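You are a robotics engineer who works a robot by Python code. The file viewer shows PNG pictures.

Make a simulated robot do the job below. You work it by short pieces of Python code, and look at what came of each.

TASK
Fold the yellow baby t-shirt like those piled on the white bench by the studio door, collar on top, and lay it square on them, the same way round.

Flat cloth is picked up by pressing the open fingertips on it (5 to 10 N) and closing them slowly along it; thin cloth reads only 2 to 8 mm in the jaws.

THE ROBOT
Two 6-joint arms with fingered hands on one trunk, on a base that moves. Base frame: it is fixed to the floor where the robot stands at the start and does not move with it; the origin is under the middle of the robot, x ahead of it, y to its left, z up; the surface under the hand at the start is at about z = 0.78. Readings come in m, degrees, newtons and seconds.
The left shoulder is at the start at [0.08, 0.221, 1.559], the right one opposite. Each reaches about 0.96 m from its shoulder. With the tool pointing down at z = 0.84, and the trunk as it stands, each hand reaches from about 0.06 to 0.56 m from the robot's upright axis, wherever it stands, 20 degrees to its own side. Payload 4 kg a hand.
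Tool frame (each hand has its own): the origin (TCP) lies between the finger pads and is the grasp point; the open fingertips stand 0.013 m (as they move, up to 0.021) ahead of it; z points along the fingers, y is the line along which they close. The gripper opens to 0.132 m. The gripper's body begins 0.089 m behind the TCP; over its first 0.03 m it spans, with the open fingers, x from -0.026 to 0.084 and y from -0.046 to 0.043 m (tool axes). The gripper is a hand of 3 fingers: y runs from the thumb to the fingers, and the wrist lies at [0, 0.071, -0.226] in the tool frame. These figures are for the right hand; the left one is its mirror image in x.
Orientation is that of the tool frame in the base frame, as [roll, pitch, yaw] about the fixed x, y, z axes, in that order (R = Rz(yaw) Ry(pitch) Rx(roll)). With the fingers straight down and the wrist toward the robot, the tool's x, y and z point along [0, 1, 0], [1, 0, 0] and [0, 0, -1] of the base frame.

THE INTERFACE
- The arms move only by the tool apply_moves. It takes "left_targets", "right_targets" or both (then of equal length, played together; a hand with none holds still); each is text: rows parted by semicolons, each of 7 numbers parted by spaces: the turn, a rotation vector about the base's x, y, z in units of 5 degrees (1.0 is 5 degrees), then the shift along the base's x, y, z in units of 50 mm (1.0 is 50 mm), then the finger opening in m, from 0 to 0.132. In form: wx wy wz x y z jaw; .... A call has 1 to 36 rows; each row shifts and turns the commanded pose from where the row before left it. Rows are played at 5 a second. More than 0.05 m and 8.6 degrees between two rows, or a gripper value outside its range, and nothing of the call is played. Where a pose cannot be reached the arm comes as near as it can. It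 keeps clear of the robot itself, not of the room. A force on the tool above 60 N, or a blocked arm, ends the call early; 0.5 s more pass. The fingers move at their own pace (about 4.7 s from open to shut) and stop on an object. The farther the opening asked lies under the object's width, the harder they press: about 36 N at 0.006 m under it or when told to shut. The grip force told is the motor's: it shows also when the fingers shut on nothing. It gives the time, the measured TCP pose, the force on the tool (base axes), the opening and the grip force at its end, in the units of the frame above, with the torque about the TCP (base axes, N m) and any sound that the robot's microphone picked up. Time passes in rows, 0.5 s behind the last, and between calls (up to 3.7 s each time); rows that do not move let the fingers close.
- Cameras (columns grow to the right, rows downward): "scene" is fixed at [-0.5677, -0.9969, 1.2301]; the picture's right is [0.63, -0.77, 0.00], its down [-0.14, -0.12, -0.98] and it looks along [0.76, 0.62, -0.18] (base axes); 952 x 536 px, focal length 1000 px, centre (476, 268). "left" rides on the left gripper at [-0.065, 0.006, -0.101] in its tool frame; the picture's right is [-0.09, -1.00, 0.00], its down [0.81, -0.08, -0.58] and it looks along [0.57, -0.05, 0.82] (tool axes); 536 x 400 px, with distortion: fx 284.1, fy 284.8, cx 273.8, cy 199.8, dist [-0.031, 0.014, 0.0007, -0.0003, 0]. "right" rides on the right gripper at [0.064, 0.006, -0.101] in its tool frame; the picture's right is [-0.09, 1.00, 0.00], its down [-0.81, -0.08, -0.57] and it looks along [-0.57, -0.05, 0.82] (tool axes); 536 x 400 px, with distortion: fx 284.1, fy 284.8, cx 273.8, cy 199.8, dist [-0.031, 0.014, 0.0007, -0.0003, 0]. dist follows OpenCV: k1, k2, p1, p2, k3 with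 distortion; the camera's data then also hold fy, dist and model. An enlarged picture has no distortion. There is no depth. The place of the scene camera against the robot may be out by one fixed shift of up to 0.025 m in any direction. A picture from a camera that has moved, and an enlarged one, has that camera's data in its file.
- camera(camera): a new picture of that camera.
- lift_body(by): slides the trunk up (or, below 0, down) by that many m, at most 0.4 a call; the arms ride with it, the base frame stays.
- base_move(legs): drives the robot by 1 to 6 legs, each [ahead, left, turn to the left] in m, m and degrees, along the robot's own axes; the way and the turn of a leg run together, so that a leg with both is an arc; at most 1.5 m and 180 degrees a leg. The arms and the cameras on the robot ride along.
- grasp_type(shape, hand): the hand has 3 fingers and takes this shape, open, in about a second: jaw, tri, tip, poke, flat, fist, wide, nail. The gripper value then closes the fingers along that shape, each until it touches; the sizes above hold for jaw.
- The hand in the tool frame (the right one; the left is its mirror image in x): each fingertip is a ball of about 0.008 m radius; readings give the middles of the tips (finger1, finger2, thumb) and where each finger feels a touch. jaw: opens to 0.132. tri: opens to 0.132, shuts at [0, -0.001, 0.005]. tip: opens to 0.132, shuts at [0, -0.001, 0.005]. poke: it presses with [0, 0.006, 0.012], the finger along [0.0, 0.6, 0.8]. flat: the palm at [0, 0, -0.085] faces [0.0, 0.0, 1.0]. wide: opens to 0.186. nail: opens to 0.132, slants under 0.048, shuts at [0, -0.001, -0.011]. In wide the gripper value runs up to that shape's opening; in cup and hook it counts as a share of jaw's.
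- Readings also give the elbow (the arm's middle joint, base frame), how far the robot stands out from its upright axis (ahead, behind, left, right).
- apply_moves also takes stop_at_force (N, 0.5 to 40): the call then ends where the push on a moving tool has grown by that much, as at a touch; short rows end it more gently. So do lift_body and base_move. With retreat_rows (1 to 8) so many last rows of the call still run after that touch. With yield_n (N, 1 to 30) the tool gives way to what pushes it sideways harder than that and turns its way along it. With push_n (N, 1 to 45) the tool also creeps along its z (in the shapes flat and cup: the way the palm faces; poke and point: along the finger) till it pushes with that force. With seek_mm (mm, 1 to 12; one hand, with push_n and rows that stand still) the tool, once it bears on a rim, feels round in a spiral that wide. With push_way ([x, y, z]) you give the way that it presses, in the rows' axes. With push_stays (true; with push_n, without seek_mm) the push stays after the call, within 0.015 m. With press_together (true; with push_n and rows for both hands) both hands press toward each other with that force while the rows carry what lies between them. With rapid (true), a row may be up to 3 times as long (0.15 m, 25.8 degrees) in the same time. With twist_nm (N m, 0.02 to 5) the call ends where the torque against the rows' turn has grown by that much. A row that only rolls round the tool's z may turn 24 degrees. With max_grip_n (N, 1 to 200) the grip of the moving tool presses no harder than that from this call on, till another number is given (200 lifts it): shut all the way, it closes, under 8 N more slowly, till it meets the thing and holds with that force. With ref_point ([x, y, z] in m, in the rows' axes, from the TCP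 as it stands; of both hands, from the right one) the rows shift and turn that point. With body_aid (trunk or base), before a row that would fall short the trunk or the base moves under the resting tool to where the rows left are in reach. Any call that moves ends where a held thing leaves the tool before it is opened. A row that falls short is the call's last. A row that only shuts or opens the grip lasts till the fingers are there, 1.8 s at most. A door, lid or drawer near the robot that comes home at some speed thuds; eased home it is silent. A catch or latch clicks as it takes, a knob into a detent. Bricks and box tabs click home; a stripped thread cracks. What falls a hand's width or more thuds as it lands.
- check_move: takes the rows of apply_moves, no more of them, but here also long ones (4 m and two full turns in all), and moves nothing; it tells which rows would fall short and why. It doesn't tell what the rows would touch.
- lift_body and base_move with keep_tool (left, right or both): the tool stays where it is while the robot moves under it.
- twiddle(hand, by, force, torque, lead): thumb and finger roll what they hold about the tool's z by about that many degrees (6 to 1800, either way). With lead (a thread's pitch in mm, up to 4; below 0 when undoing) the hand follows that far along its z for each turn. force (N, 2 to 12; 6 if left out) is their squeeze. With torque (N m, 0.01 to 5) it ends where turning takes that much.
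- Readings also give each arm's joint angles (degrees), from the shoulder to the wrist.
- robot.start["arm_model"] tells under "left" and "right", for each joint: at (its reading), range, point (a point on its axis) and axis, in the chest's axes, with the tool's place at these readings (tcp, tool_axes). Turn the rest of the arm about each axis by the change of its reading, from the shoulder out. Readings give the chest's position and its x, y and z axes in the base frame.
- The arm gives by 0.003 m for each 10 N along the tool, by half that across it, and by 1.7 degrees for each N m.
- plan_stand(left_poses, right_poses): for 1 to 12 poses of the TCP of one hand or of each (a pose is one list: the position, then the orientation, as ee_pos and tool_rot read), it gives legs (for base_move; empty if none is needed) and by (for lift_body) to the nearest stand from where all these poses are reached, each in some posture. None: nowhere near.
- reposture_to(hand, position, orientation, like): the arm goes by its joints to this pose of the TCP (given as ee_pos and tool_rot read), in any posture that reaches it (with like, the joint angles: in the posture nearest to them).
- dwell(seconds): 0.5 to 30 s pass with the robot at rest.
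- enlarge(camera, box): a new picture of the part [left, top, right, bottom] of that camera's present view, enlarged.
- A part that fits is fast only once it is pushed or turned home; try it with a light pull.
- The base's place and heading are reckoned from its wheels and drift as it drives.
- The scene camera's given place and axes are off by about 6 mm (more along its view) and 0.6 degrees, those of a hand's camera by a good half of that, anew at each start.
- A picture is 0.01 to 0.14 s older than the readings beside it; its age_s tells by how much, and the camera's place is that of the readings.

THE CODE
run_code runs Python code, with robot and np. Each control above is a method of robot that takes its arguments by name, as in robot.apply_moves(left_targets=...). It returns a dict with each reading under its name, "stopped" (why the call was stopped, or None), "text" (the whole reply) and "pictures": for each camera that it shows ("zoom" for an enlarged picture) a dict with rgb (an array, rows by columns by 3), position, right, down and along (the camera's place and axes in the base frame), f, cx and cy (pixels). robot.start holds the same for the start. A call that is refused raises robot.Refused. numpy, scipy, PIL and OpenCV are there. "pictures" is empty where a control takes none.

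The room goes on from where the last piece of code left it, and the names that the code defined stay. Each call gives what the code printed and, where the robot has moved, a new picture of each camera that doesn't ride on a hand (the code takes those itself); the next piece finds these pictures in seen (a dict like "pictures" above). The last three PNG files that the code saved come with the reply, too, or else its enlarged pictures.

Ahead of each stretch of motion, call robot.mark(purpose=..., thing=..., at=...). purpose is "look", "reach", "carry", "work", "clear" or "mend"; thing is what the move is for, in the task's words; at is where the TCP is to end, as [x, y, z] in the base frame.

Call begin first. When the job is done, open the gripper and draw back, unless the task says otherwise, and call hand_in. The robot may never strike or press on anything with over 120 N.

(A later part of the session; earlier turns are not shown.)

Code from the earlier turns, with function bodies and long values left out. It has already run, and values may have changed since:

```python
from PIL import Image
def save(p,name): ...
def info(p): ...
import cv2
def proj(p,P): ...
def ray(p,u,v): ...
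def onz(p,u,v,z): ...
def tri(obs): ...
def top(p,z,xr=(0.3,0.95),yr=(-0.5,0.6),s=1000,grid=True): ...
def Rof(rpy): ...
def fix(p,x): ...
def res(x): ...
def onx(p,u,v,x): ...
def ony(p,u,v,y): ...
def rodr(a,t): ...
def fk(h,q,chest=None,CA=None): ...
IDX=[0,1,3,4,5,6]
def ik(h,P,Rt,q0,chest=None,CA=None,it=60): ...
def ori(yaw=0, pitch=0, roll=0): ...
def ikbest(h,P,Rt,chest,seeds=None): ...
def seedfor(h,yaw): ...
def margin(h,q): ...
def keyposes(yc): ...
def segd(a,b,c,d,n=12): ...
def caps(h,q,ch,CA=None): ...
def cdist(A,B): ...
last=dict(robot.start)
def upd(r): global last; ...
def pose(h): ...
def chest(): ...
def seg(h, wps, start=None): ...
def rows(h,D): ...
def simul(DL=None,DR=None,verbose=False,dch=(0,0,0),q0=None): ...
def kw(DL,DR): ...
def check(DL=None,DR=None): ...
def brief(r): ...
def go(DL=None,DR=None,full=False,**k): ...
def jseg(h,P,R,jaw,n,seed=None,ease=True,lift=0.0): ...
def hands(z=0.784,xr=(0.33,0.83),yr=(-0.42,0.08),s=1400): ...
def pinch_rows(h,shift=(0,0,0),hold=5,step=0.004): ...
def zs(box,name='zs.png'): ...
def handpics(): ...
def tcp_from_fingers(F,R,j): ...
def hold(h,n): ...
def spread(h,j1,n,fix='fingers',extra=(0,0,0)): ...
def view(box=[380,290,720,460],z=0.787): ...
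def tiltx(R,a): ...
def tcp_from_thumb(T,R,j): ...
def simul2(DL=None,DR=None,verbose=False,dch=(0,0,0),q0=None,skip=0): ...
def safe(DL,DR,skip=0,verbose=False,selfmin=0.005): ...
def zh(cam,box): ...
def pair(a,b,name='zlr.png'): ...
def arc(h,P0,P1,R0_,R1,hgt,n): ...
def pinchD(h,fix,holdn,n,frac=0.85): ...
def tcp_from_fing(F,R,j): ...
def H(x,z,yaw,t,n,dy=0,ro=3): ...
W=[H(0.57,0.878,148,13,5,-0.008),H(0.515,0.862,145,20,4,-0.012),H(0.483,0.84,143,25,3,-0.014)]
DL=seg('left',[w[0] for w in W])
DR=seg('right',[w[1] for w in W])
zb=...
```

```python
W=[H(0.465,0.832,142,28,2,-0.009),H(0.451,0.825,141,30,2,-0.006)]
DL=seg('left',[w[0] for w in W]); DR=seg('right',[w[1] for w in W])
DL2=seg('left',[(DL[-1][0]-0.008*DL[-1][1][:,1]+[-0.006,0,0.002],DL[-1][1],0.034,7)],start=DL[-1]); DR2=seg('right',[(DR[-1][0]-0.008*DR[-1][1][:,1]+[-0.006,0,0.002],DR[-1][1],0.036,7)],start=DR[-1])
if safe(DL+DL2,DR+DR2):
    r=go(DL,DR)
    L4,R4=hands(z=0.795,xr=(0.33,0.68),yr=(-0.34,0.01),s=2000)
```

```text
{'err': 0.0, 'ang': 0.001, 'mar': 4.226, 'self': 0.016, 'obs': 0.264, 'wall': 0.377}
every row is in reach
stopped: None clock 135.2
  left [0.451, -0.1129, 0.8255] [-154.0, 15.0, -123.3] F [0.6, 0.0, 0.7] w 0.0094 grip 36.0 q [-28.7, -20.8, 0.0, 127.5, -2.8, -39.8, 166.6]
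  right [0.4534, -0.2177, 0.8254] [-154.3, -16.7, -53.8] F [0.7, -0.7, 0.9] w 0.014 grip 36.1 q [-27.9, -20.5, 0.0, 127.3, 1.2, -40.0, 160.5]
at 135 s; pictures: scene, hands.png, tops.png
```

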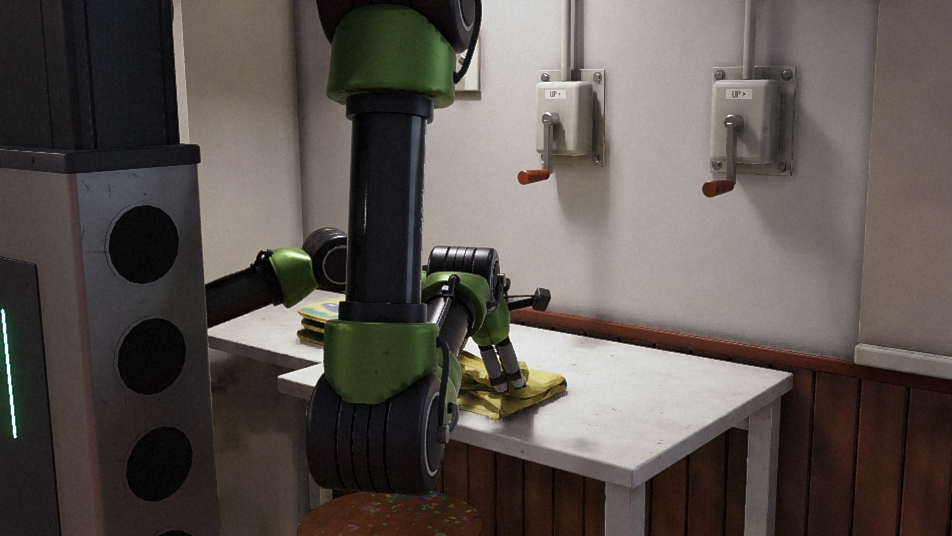

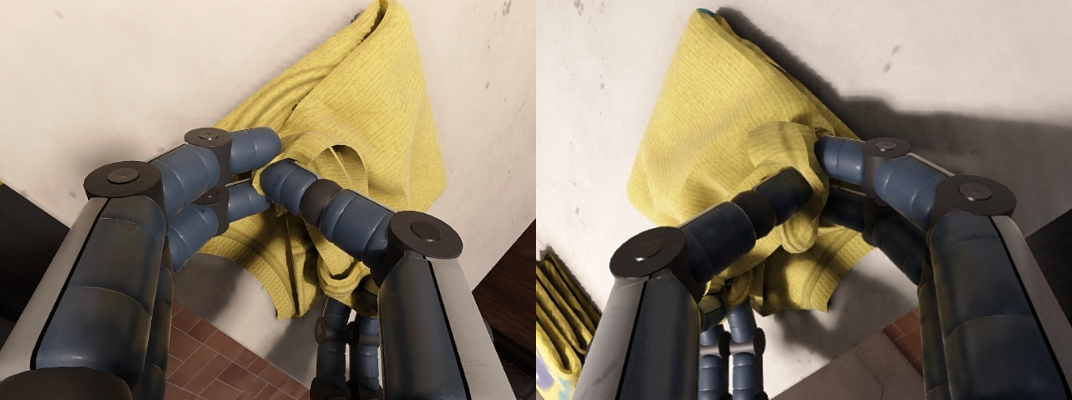

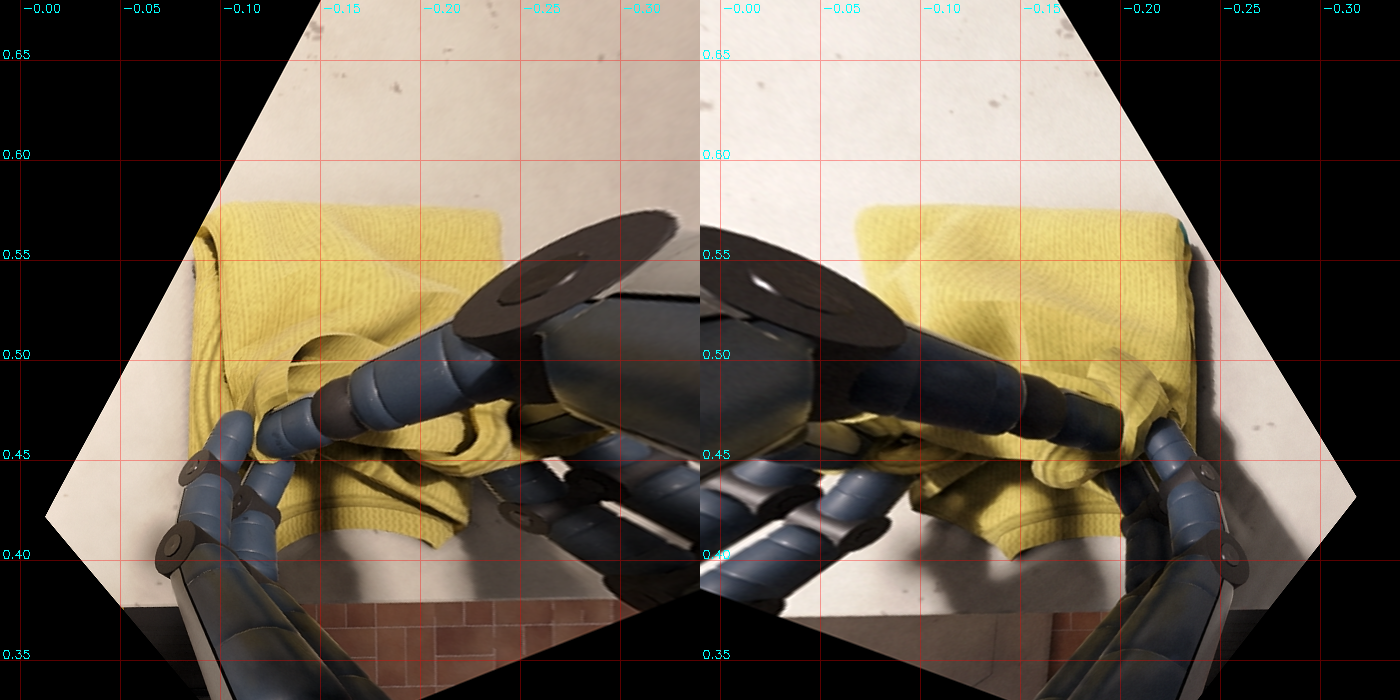

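```python
robot.mark(purpose='clear',thing='hem of the yellow t-shirt',at=list(DR2[-1][0]))
r=go(DL2,DR2)
zb=zs([440,340,600,430],'zs1.png'); L4,R4=hands(z=0.81,xr=(0.33,0.68),yr=(-0.34,0.01),s=2000)
```

```text
stopped: None clock 137.0
  left [0.4507, -0.1168, 0.8296] [-153.4, 15.3, -123.1] F [0.1, 0.2, 1.0] w 0.0335 grip 0.1 q [-29.8, -20.7, 0.0, 127.9, -4.5, -39.7, 168.1]
  right [0.454, -0.2124, 0.8299] [-154.4, -16.7, -54.2] F [0.2, -0.9, 0.6] w 0.036 grip 0.2 q [-29.3, -19.8, 0.0, 127.6, -1.5, -41.1, 163.3]
at 137 s; pictures: scene, zs1.png, hands.png, tops.png
```

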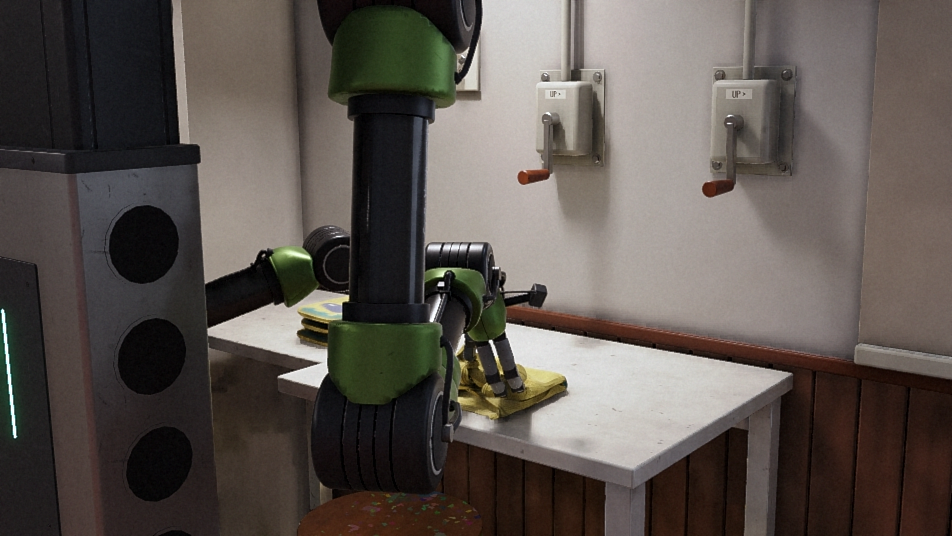

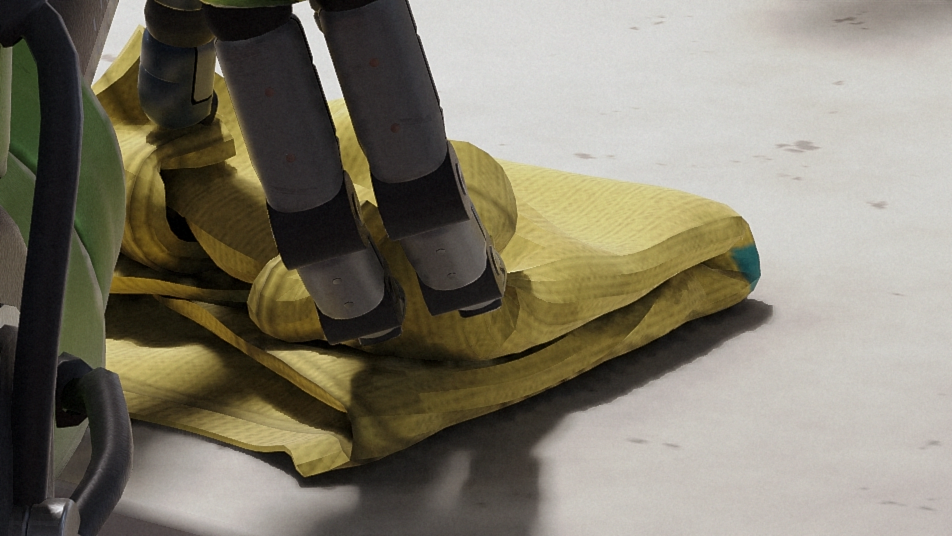

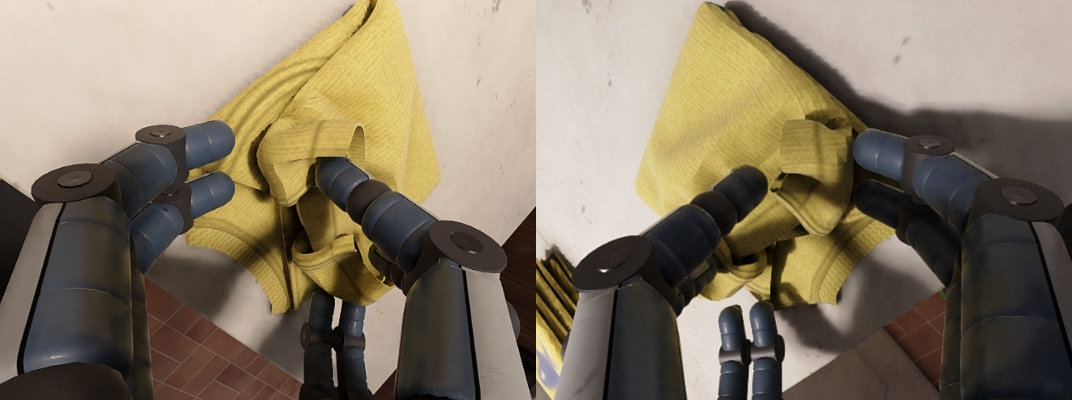

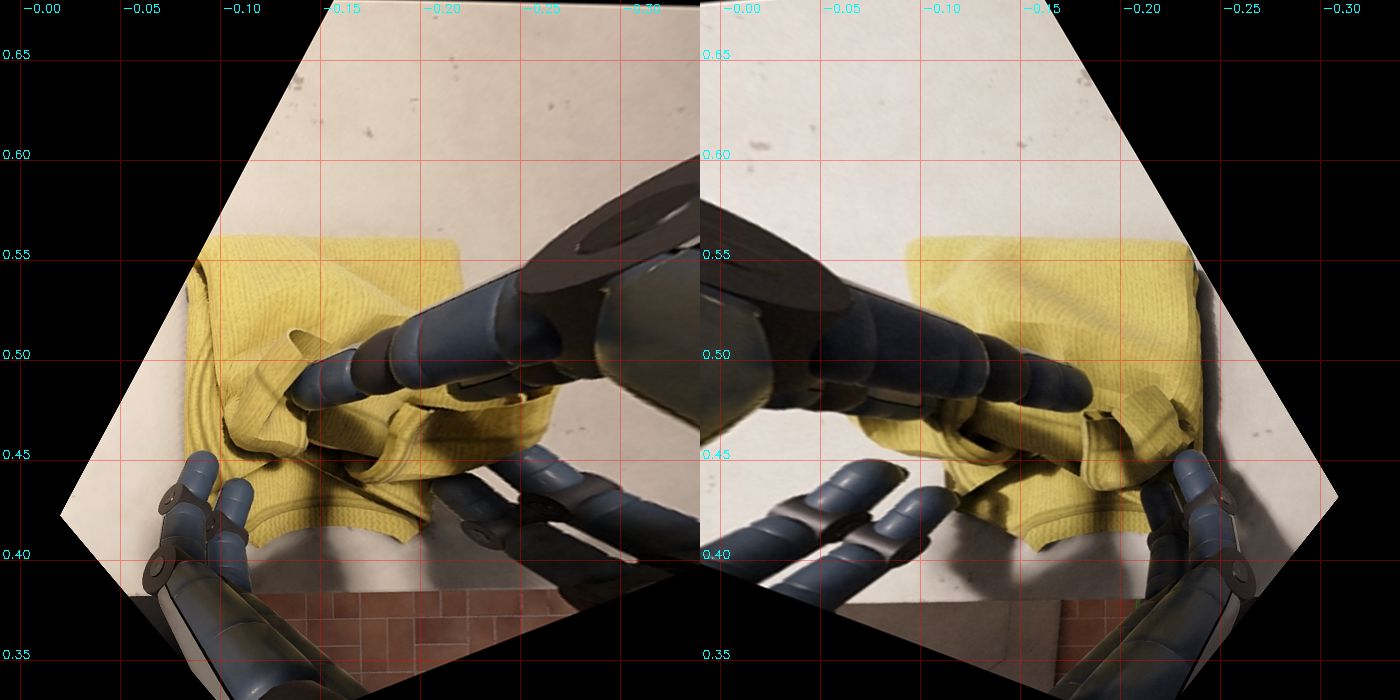

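```python
RsL=tiltx(ori(142,0,0),-16); RsR=tiltx(ori(-142,0,0),-16); j=0.062
print((RsL@np.array([0,0.078,0])).round(3),(RsR@np.array([0,0.078,0])).round(3))
PL,RL=pose('left'); PR,RR=pose('right')
DL=seg('left',[(PL+[0,0.004,0.028],ori(142,24,-3),0.042,3),(tcp_from_thumb((0.53,-0.118,0.848),RsL,j),RsL,j,7)])
DR=seg('right',[(PR+[0,-0.004,0.028],ori(-140,24,3),0.044,3),(tcp_from_thumb((0.53,-0.208,0.848),RsR,j),RsR,j,7)])
if safe(DL,DR,verbose=True):
    robot.mark(purpose='mend',thing='curled hem end of the yellow t-shirt',at=list(DR[-1][0]))
    r=go(DL,DR)
    zb=zs([420,330,600,431],'zs1.png'); L4,R4=hands(z=0.81,xr=(0.33,0.68),yr=(-0.34,0.01),s=2000)
```

```text
[-0.059  0.046  0.021] [-0.059 -0.046  0.021]
0  l e0.000 a0.0 [-28 -19 129  -1 -45 166] r e0.000 a0.0 [-28 -18 128   2 -46 161] self 0.019 obs 0.285
1  l e0.000 a0.0 [-27 -17 130   1 -50 165] r e0.000 a0.0 [-27 -16 130   3 -50 161] self 0.022 obs 0.278
2  l e0.000 a0.0 [-26 -15 131   3 -54 164] r e0.000 a0.0 [-26 -15 131   5 -55 161] self 0.025 obs 0.271
3  l e0.000 a0.0 [-25 -11 130   4 -63 163] r e0.000 a0.0 [-25 -10 130   5 -64 161] self 0.022 obs 0.254
4  l e0.000 a0.0 [-24  -6 128   5 -71 163] r e0.000 a0.0 [-23  -6 127   6 -72 162] self 0.019 obs 0.236
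5  l e0.000 a0.0 [-22  -1 125   6 -79 163] r e0.000 a0.0 [-23  -1 125   6 -79 162] self 0.016 obs 0.218
6  l e0.000 a0.0 [-21   3 121   6 -85 164] r e0.000 a0.0 [-22   4 121   7 -85 163] self 0.013 obs 0.201
7  l e0.000 a0.0 [-21   8 117   7 -91 164] r e0.000 a0.0 [-21   8 117   7 -91 164] self 0.010 obs 0.184
8  l e0.000 a0.0 [-20  12 112   7 -96 164] r e0.000 a0.0 [-20  12 112   7 -96 164] self 0.008 obs 0.168
9  l e0.000 a0.0 [ -19   16  107    8 -100  164] r e0.000 a0.0 [ -20   16  107    8 -100  165] self 0.005 obs 0.153
{'err': 0.0, 'ang': 0.002, 'mar': 6.208, 'self': 0.005, 'obs': 0.153, 'wall': 0.546}
every row is in reach
stopped: None clock 139.6
  left [0.5004, -0.0954, 0.8632] [164.1, 0.0, -127.9] F [0.0, -0.5, 0.3] w 0.0612 grip 0.1 q [-19.5, 15.1, 0.0, 108.8, 7.4, -100.7, 164.5]
  right [0.5011, -0.2312, 0.8623] [164.0, 0.2, -52.2] F [-0.1, 0.2, 0.1] w 0.0619 grip 0.1 q [-20.0, 15.5, 0.0, 108.2, 7.3, -100.5, 165.1]
at 140 s; pictures: scene, zs1.png, hands.png, tops.png
```

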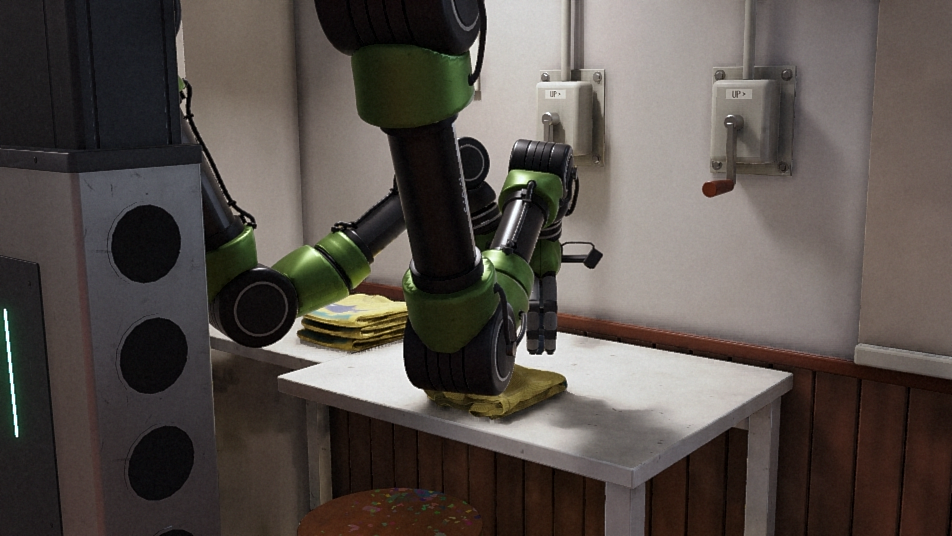

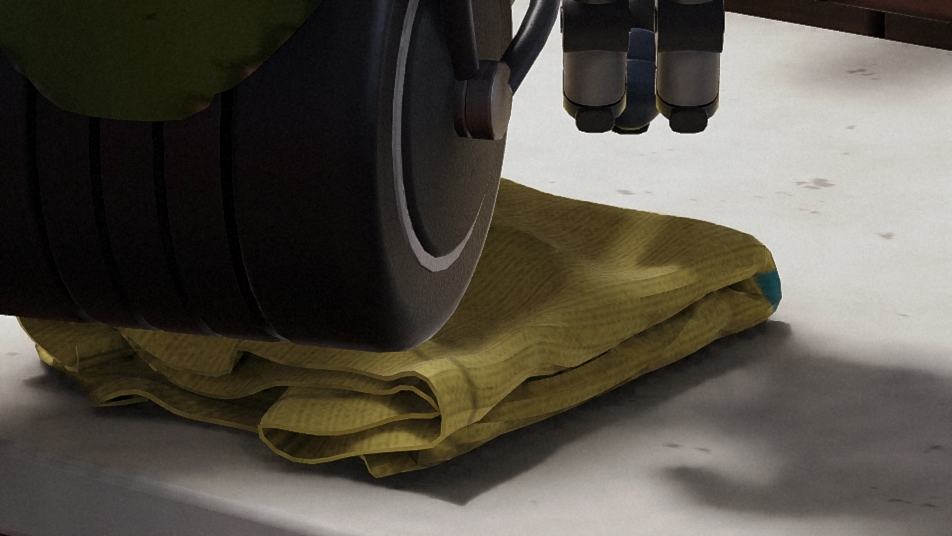

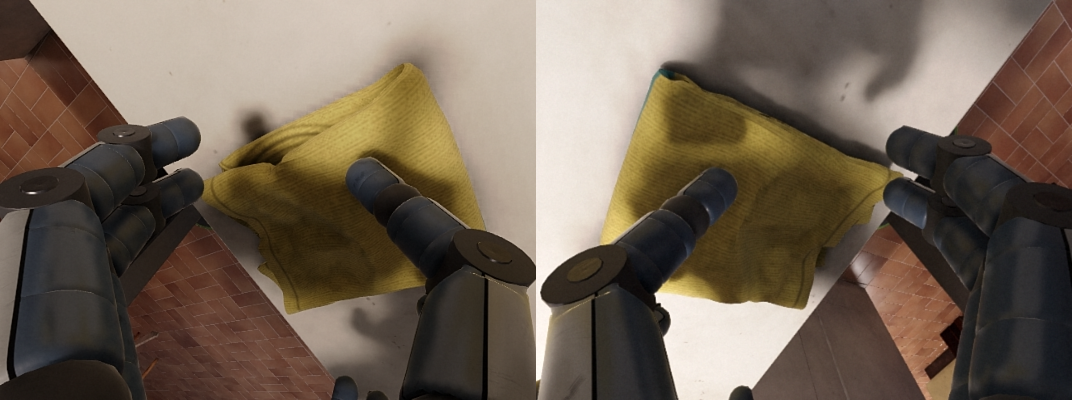

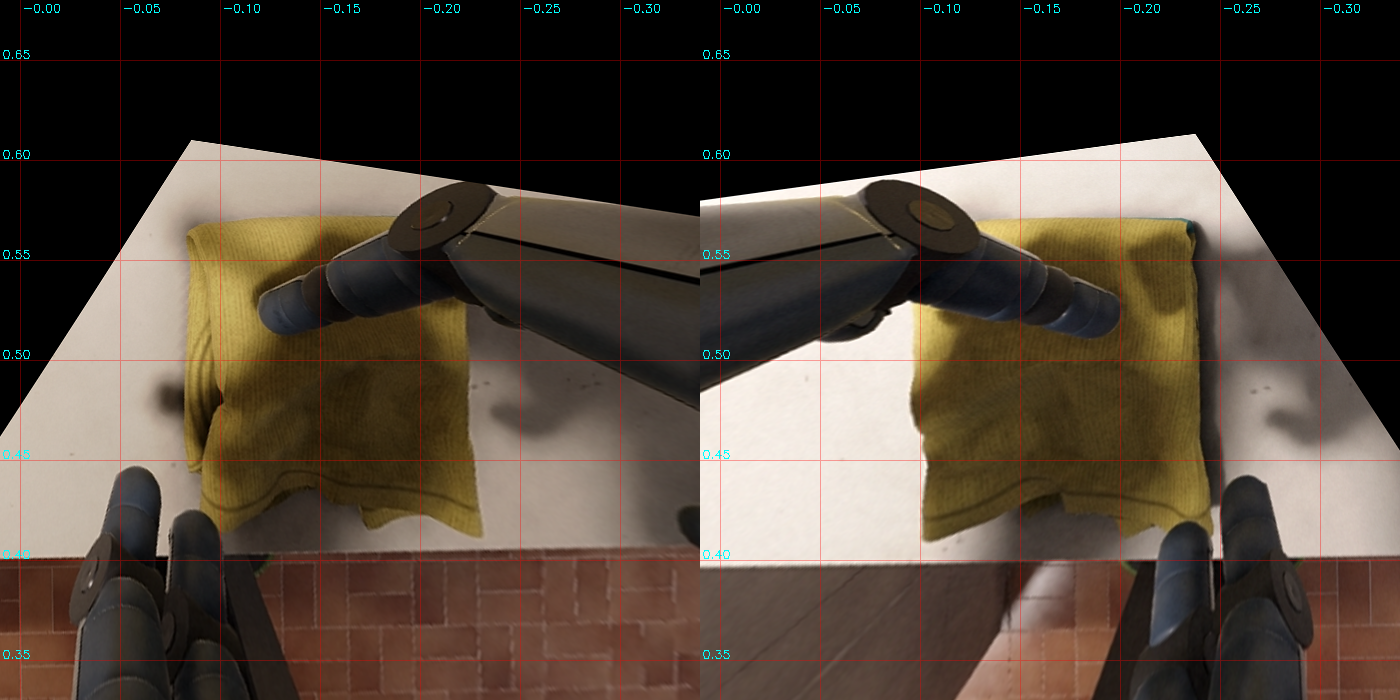

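```python
ch,CA=chest(); print(ch)
q0=np.array(last['left_joint angles'],float)
for db in (0,-0.1,-0.15,-0.2):
    s=''
    for yaw in (150,160,165,170,175):
        q,e,a,_=ik('left',np.array([0.558,-0.163,0.80]),tiltx(ori(yaw),-12),q0,ch+[0,db,0],CA)
        s+=' | %d %s j7 %.0f j6 %.0f'%(yaw,'ok' if e<0.001 and a<0.5 else 'NO',q[6],q[5])
    print(db,s)
def oT(yaw,t): return tiltx(ori(yaw),t)
for db in (-0.2,-0.05,0.0,0.05):
    print('base',round(ch[1]+db,3)); q=np.array([20,20,0,110,20,-80,150.])
    for P,R in [((0.58,0.214,1.03),oT(178,25)),((0.65,0.214,1.02),oT(180,40)),((0.60,0.214,0.93),oT(180,45)),((0.545,0.214,0.87),oT(180,50)),((0.545,0.214,0.87),oT(180,60)),((0.47,0.214,0.88),oT(180,55))]:
        q,e,a,pts=ik('left',np.array(P),R,q,ch+[0,db,0],CA); print('   ',P,'ok' if e<0.001 and a<0.5 else 'NO',q[IDX].round(0),'elbow',pts[3].round(2),'wrist',pts[5].round(2))
```

```text
[ 0.0019 -0.1661  1.2933]
0  | 150 NO j7 172 j6 -81 | 160 NO j7 172 j6 -81 | 165 NO j7 172 j6 -82 | 170 NO j7 172 j6 -82 | 175 NO j7 172 j6 -83
-0.1  | 150 ok j7 164 j6 -85 | 160 NO j7 172 j6 -84 | 165 NO j7 172 j6 -84 | 170 NO j7 172 j6 -84 | 175 NO j7 172 j6 -84
-0.15  | 150 ok j7 159 j6 -86 | 160 ok j7 168 j6 -85 | 165 NO j7 172 j6 -84 | 170 NO j7 172 j6 -84 | 175 NO j7 172 j6 -84
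-0.2  | 150 ok j7 153 j6 -87 | 160 ok j7 163 j6 -86 | 165 ok j7 168 j6 -85 | 170 ok j7 172 j6 -85 | 175 NO j7 172 j6 -85
base -0.366
    (0.58, 0.214, 1.03) ok [ 46.  32. 102.  43. -82. 147.] elbow [0.23 0.02 0.99] wrist [0.42 0.22 1.2 ]
    (0.65, 0.214, 1.02) ok [ 44.  29.  95.  51. -61. 139.] elbow [0.23 0.   0.98] wrist [0.45 0.21 1.15]
    (0.6, 0.214, 0.93) ok [ 49.  17.  95.  66. -55. 122.] elbow [ 0.17 -0.03  0.95] wrist [0.39 0.21 1.04]
    (0.545, 0.214, 0.87) ok [ 55.   9.  93.  82. -56. 104.] elbow [ 0.13 -0.07  0.93] wrist [0.33 0.21 0.96]
    (0.545, 0.214, 0.87) ok [ 56.   7.  88.  98. -56.  90.] elbow [ 0.12 -0.07  0.93] wrist [0.31 0.21 0.92]
    (0.47, 0.214, 0.88) ok [ 65.   2.  99.  90. -64. 100.] elbow [ 0.1  -0.1   0.92] wrist [0.24 0.21 0.95]
base -0.216
    (0.58, 0.214, 1.03) ok [ 32.  21. 122.  31. -83. 160.] elbow [0.22 0.09 0.96] wrist [0.42 0.22 1.2 ]
    (0.65, 0.214, 1.02) ok [ 29.  17. 114.  34. -58. 155.] elbow [0.21 0.08 0.95] wrist [0.45 0.21 1.15]
    (0.6, 0.214, 0.93) ok [ 33.   3. 114.  51. -45. 136.] elbow [0.12 0.04 0.92] wrist [0.39 0.21 1.04]
    (0.545, 0.214, 0.87) ok [ 40.  -8. 112.  74. -42. 111.] elbow [ 0.06 -0.    0.92] wrist [0.33 0.21 0.96]
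    (0.545, 0.214, 0.87) ok [ 41. -10. 107.  97. -41.  89.] elbow [ 0.06 -0.01  0.92] wrist [0.31 0.21 0.92]
    (0.47, 0.214, 0.88) ok [ 51. -17. 118.  87. -51. 100.] elbow [ 0.03 -0.05  0.92] wrist [0.24 0.21 0.95]
base -0.166
    (0.58, 0.214, 1.03) ok [ 25.  18. 126.  25. -83. 164.] elbow [0.21 0.12 0.95] wrist [0.42 0.22 1.2 ]
    (0.65, 0.214, 1.02) ok [ 23.  15. 119.  27. -57. 160.] elbow [0.2  0.11 0.94] wrist [0.45 0.21 1.15]
    (0.6, 0.214, 0.93) ok [ 27.  -1. 118.  43. -41. 142.] elbow [0.1  0.07 0.92] wrist [0.39 0.21 1.04]
    (0.545, 0.214, 0.87) ok [ 32. -13. 116.  70. -35. 114.] elbow [0.04 0.03 0.92] wrist [0.33 0.21 0.96]
    (0.545, 0.214, 0.87) ok [ 34. -15. 111.  98. -33.  87.] elbow [0.03 0.02 0.92] wrist [0.31 0.21 0.92]
    (0.47, 0.214, 0.88) ok [ 43. -23. 122.  87. -43.  98.] elbow [-0.01 -0.02  0.93] wrist [0.24 0.21 0.95]
base -0.116
    (0.58, 0.214, 1.03) ok [ 18.  16. 130.  18. -83. 169.] elbow [0.21 0.15 0.94] wrist [0.42 0.22 1.2 ]
    (0.65, 0.214, 1.02) ok [ 16.  13. 122.  19. -56. 166.] elbow [0.19 0.14 0.94] wrist [0.45 0.21 1.15]
    (0.6, 0.214, 0.93) ok [ 19.  -4. 121.  33. -37. 151.] elbow [0.09 0.11 0.92] wrist [0.39 0.21 1.04]
    (0.545, 0.214, 0.87) ok [ 23. -16. 119.  63. -26. 120.] elbow [0.01 0.08 0.92] wrist [0.33 0.21 0.96]
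    (0.545, 0.214, 0.87) ok [ 24. -18. 114. 102. -25.  82.] elbow [0.   0.07 0.93] wrist [0.31 0.21 0.92]
    (0.47, 0.214, 0.88) ok [ 33. -28. 126.  88. -33.  96.] elbow [-0.04  0.03  0.94] wrist [0.24 0.21 0.95]
at 140 s; pictures: none, as the robot has not moved
```

```python
DR=seg('right',[((0.50,-0.33,0.90),ori(-128,5,0),0.09,8)])
if safe(None,DR,selfmin=0.0):
    robot.mark(purpose='clear',thing='folded yellow t-shirt',at=[0.50,-0.33,0.90])
    r=go(None,DR)
    robot.mark(purpose='reach',thing='fold edge of the folded yellow t-shirt',at=[0.558,-0.163,0.80])
    r=upd(robot.base_move(legs=[[0,-0.205,0]],keep_tool='left')); brief(r); print(r['robot x, y, heading'],r['chest position'])
    L4,R4=hands(z=0.80,xr=(0.33,0.68),yr=(-0.34,0.01),s=2000)
```

```text
{'err': 0.0, 'ang': 0.0, 'mar': 10.057, 'self': 0.021, 'obs': 0.157, 'wall': 0.539}
every row is in reach
stopped: None clock 141.8
  left [0.5009, -0.0959, 0.863] [164.1, 0.1, -127.9] F [0.2, -0.7, -0.1] w 0.0612 grip 0.1 q [-19.5, 15.1, 0.0, 108.7, 7.4, -100.6, 164.5]
  right [0.5005, -0.3302, 0.8997] [-176.8, -4.0, -38.2] F [0.2, 0.3, 0.4] w 0.0893 grip 0.1 q [-0.1, 5.5, 0.0, 125.9, 30.6, -97.5, 140.3]
stopped: None clock 146.6
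  left [0.5015, -0.0977, 0.8627] [164.2, 0.1, -127.9] F [0.1, -0.8, -0.1] w 0.0612 grip 0.1 q [7.9, 12.2, 0.0, 112.8, 17.8, -106.7, 142.0]
  right [0.5004, -0.5361, 0.9001] [-176.8, -4.0, -38.2] F [-0.4, 0.1, 0.5] w 0.0893 grip 0.1 q [-0.2, 5.5, 0.0, 126.0, 30.6, -97.5, 140.3]
[-0.0006, -0.3706, -0.0] [0.0022, -0.3721, 1.2933]
at 147 s; pictures: scene, hands.png, tops.png
```

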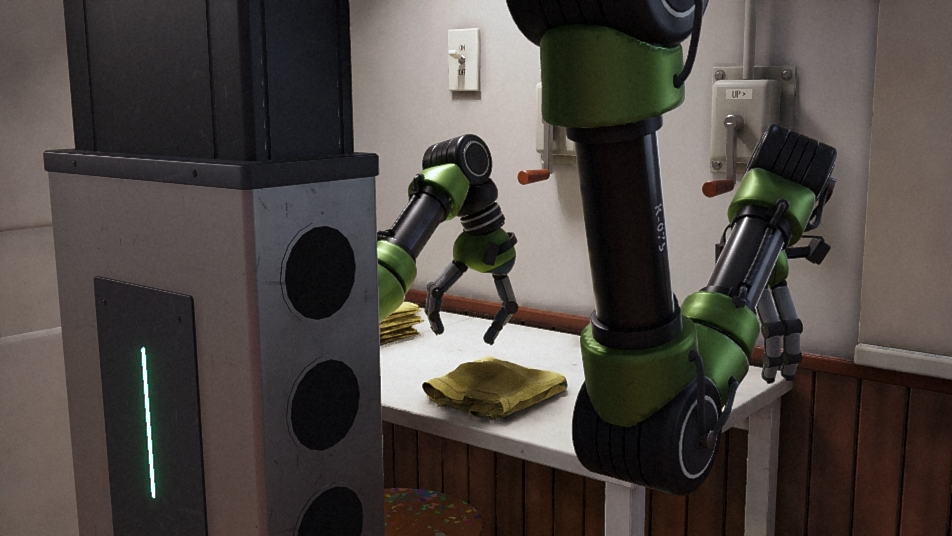

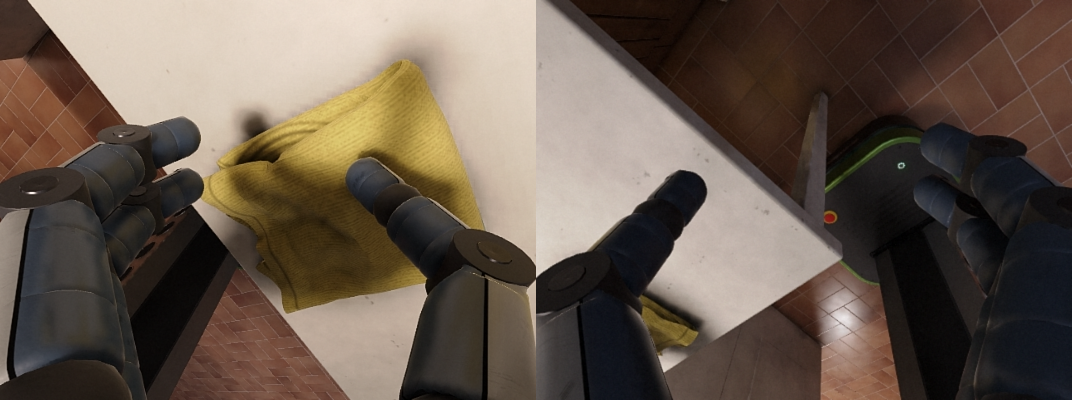

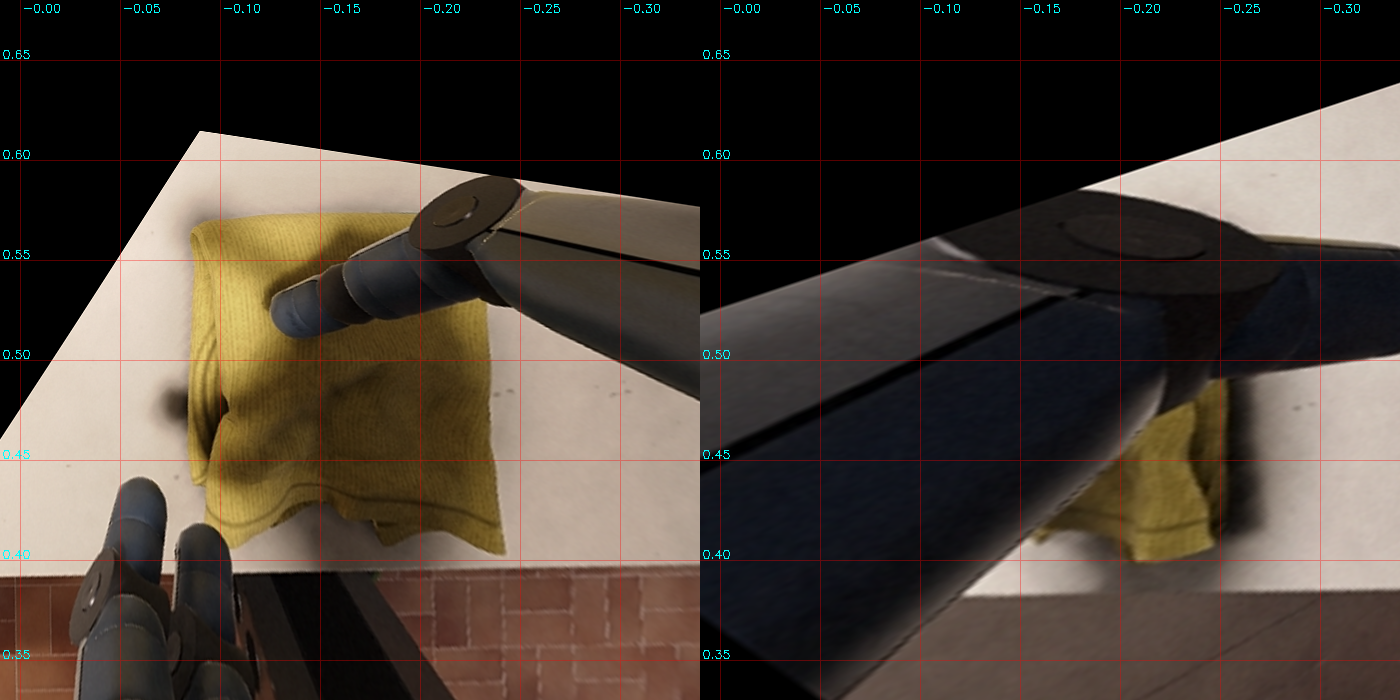

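```python
zb=zs([410,340,590,441],'zs1.png')
RG=tiltx(ori(169),-12); j=0.048
TG=np.array([0.590,-0.171,0.7895])
PG=tcp_from_thumb(TG,RG,j); print(PG,(PG+RG@np.array([0,j/2+0.008,0.005])))
DL=seg('left',[(PG+[-0.004,0.004,0.05],RG,j,5),(PG+[0,0,0.025],RG,j,2)])
if safe(DL,None,verbose=True):
    r=go(DL,None)
    L4=robot.camera(camera='left')['pictures']['left']; Image.fromarray(np.hstack([cv2.resize(np.asarray(L4['rgb']).astype(np.uint8),(938,700)),top(L4,0.797,xr=(0.33,0.68),yr=(-0.34,0.01),s=2000)])).save('tops.png')
    zb=zs([430,310,630,422],'zs2.png')
```

```text
[ 0.55913055 -0.16499959  0.80027368] [ 0.52738445 -0.15882877  0.80203611]
0  l e0.000 a0.0 [   6   13  110   15 -103  148] self 0.312 obs 0.150
1  l e0.000 a0.0 [   4   14  109   13 -100  153] self 0.311 obs 0.147
2  l e0.000 a0.0 [  3  15 107  10 -98 159] self 0.298 obs 0.146
3  l e0.000 a0.0 [  1  16 106   8 -95 165] self 0.286 obs 0.146
4  l e0.000 a0.0 [ -1  16 104   5 -93 171] self 0.273 obs 0.147
5  l e0.000 a0.0 [ -1  16 102   5 -91 171] self 0.269 obs 0.153
6  l e0.000 a0.0 [ -1  16 101   5 -89 171] self 0.266 obs 0.153
{'err': 0.0, 'ang': 0.0, 'mar': 0.752, 'self': 0.266, 'obs': 0.146, 'wall': 0.587}
every row is in reach
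stopped: None clock 148.5
  left [0.5593, -0.1656, 0.8256] [167.9, -0.2, -101.1] F [-0.2, -0.5, 0.3] w 0.0479 grip 0.1 q [-1.1, 15.1, 0.0, 101.9, 4.8, -89.3, 171.2]
  right [0.5004, -0.5366, 0.9] [-176.8, -4.0, -38.2] F [0.1, -0.4, 0.2] w 0.0893 grip 0.0 q [-0.2, 5.5, 0.0, 126.0, 30.6, -97.5, 140.3]
at 150 s; pictures: scene, zs1.png, tops.png, zs2.png
```

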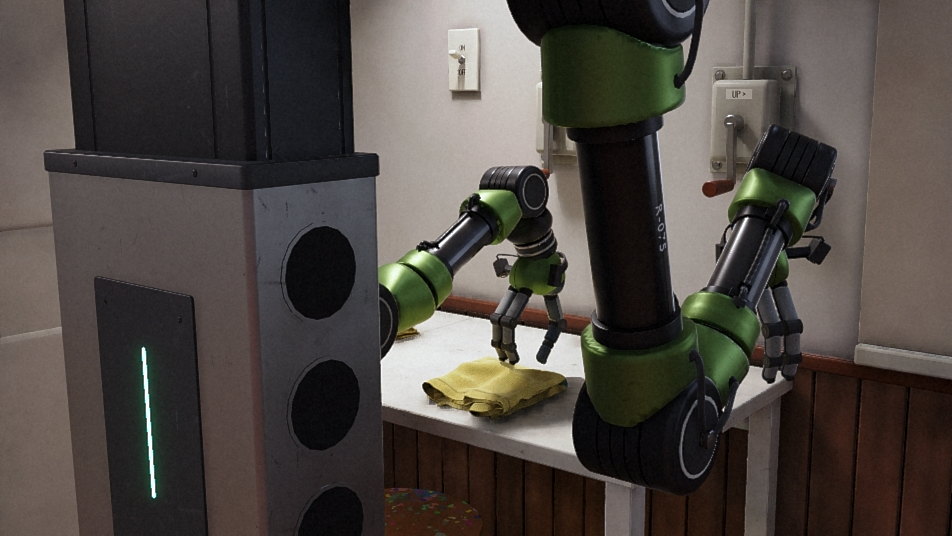

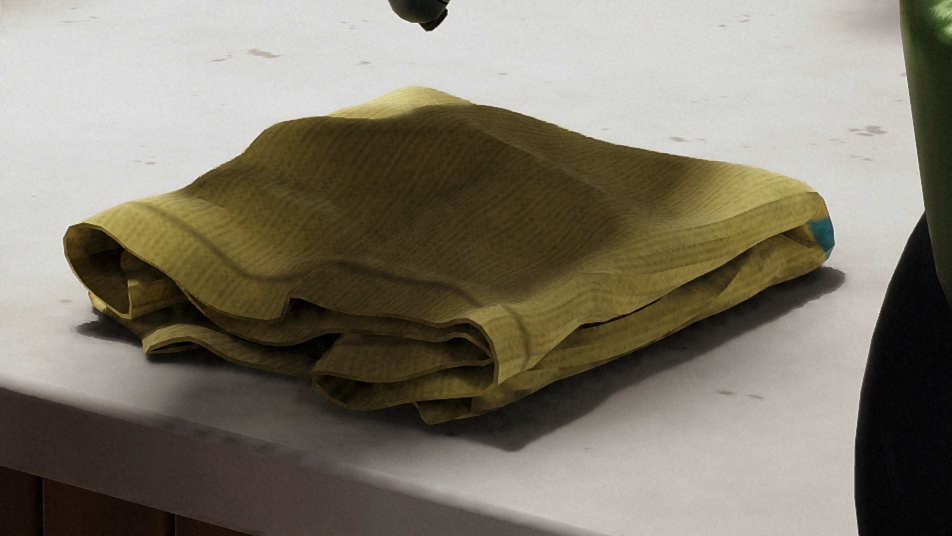

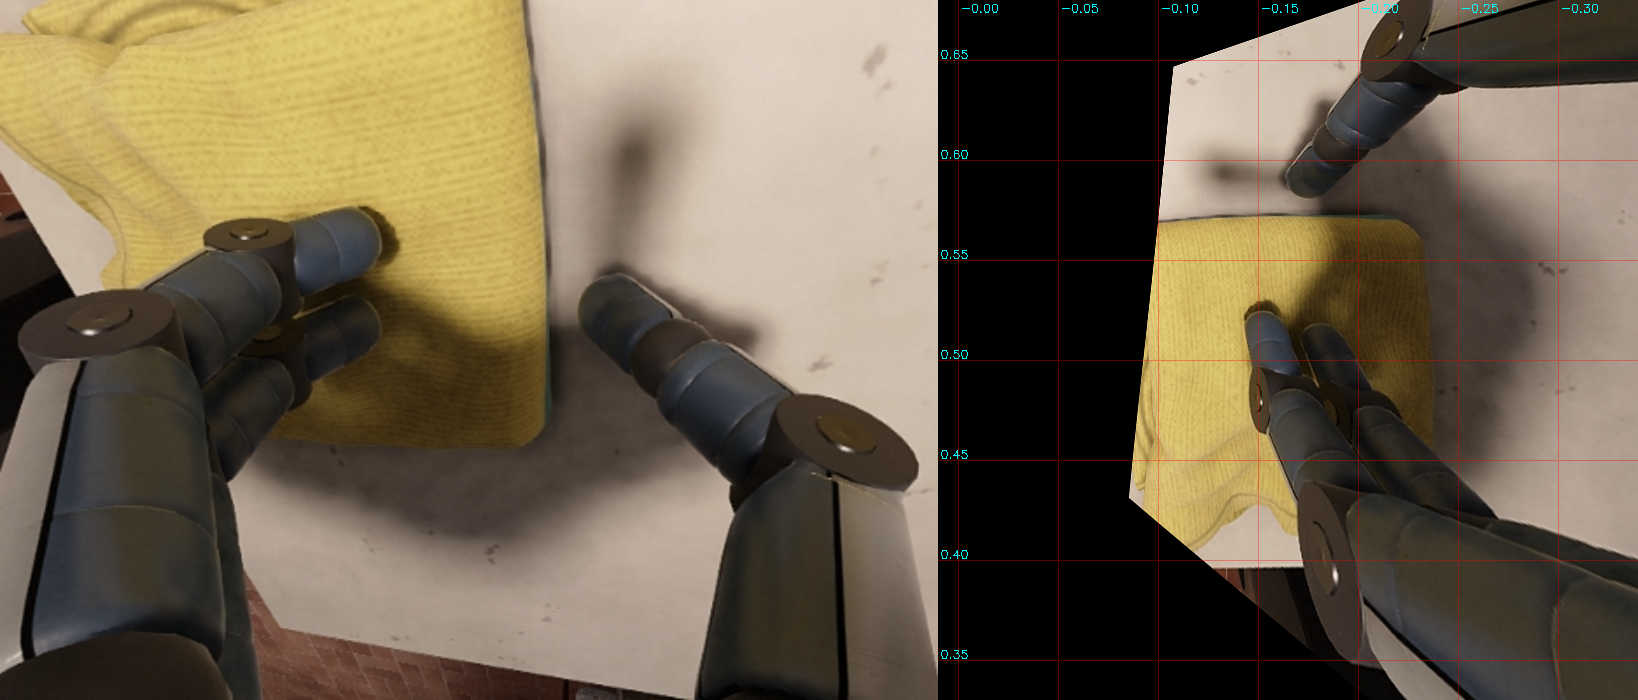

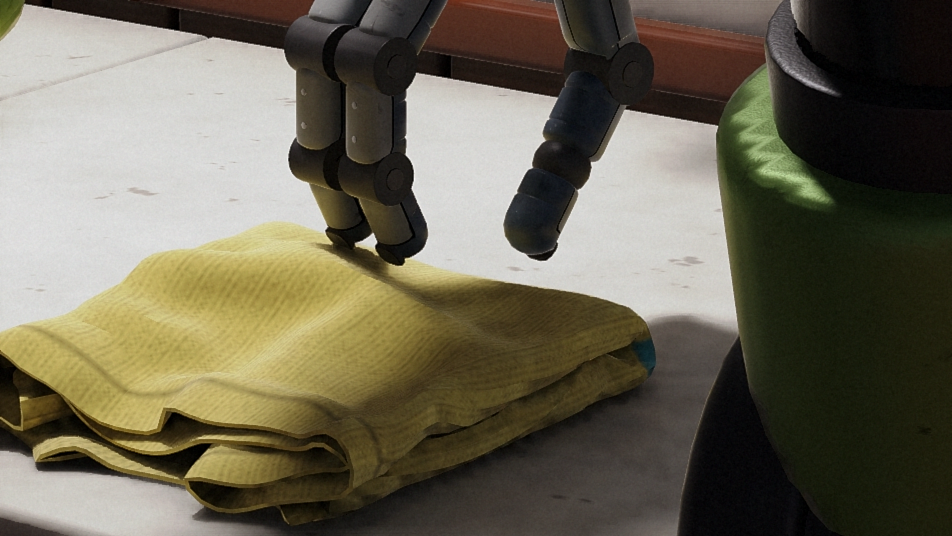

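```python
DL=seg('left',[(PG+[-0.001,0,0],RG,j,5)])
robot.mark(purpose='reach',thing='fold edge of the folded yellow t-shirt',at=list(PG))
r=go(DL,None,stop_at_force=6); print(r['left_fingertips'])
P,R=pose('left'); print((P+np.array(r['left_fingertips'])@R.T).round(4))
L4=robot.camera(camera='left')['pictures']['left']; Image.fromarray(np.asarray(L4['rgb']).astype(np.uint8)).resize((938,700),Image.LANCZOS).save('L.png')
zb=zs([450,330,610,420],'zs2.png')
```

```text
stopped: None clock 151.2
  left [0.5578, -0.1653, 0.801] [168.2, 0.2, -101.0] F [0.7, 0.1, 2.6] w 0.0479 grip 0.1 q [-1.2, 13.5, 0.0, 99.7, 4.5, -85.3, 170.8]
  right [0.5003, -0.5366, 0.9001] [-176.8, -4.0, -38.2] F [-0.4, -0.1, 0.1] w 0.0893 grip 0.1 q [-0.2, 5.5, 0.0, 126.0, 30.6, -97.5, 140.3]
[[-0.0115, 0.0326, 0.0047], [0.0116, 0.0317, 0.0056], [0.0002, -0.0326, 0.0032]]
[[ 0.5277 -0.1477  0.8031]
 [ 0.524  -0.1706  0.802 ]
 [ 0.5885 -0.1714  0.7912]]
at 152 s; pictures: scene, L.png, zs2.png
```

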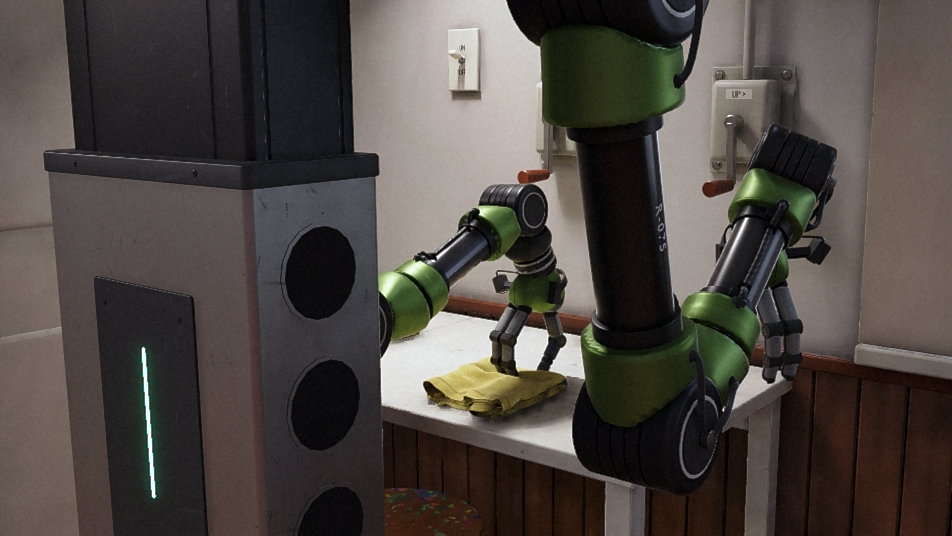

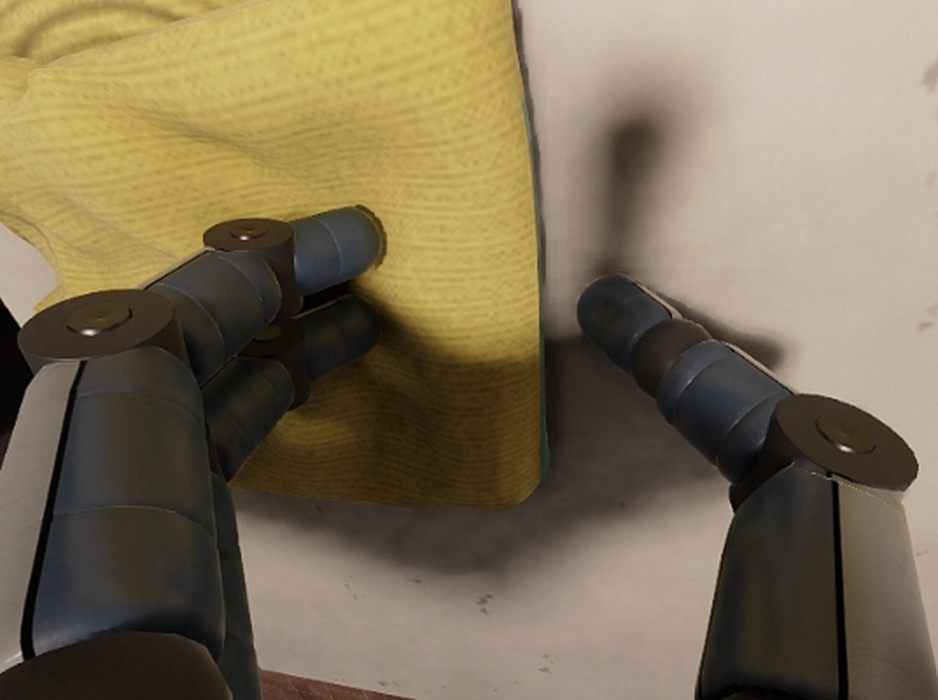

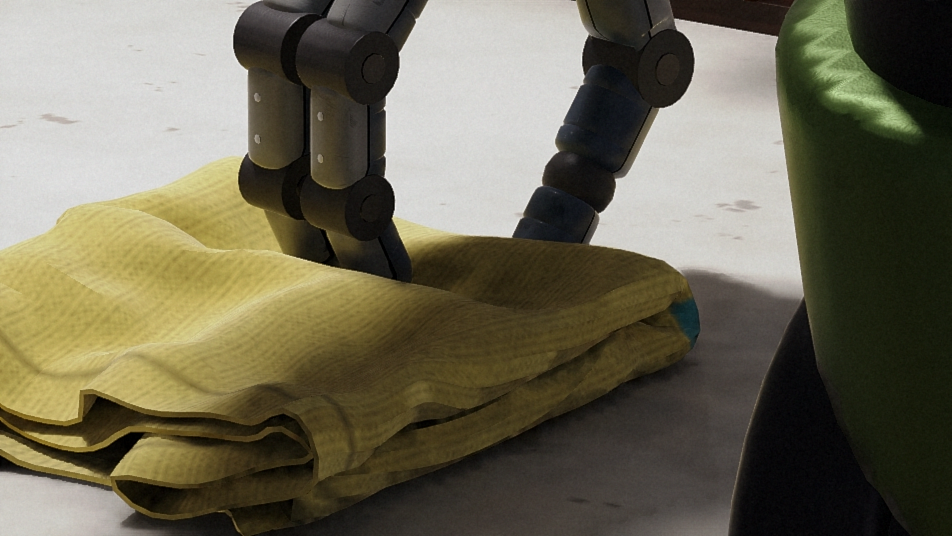

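```python
pl=robot.camera(camera='left')['pictures']['left']
from PIL import Image
Image.fromarray(pl['rgb']).resize((1072,800)).save('l.png')
ps=robot.camera(camera='scene')['pictures']['scene']
Image.fromarray(ps['rgb']).save('s.png')
z=zs([480,280,720,420],'z.png')
```

```text
at 152 s; pictures: l.png, s.png, z.png
```

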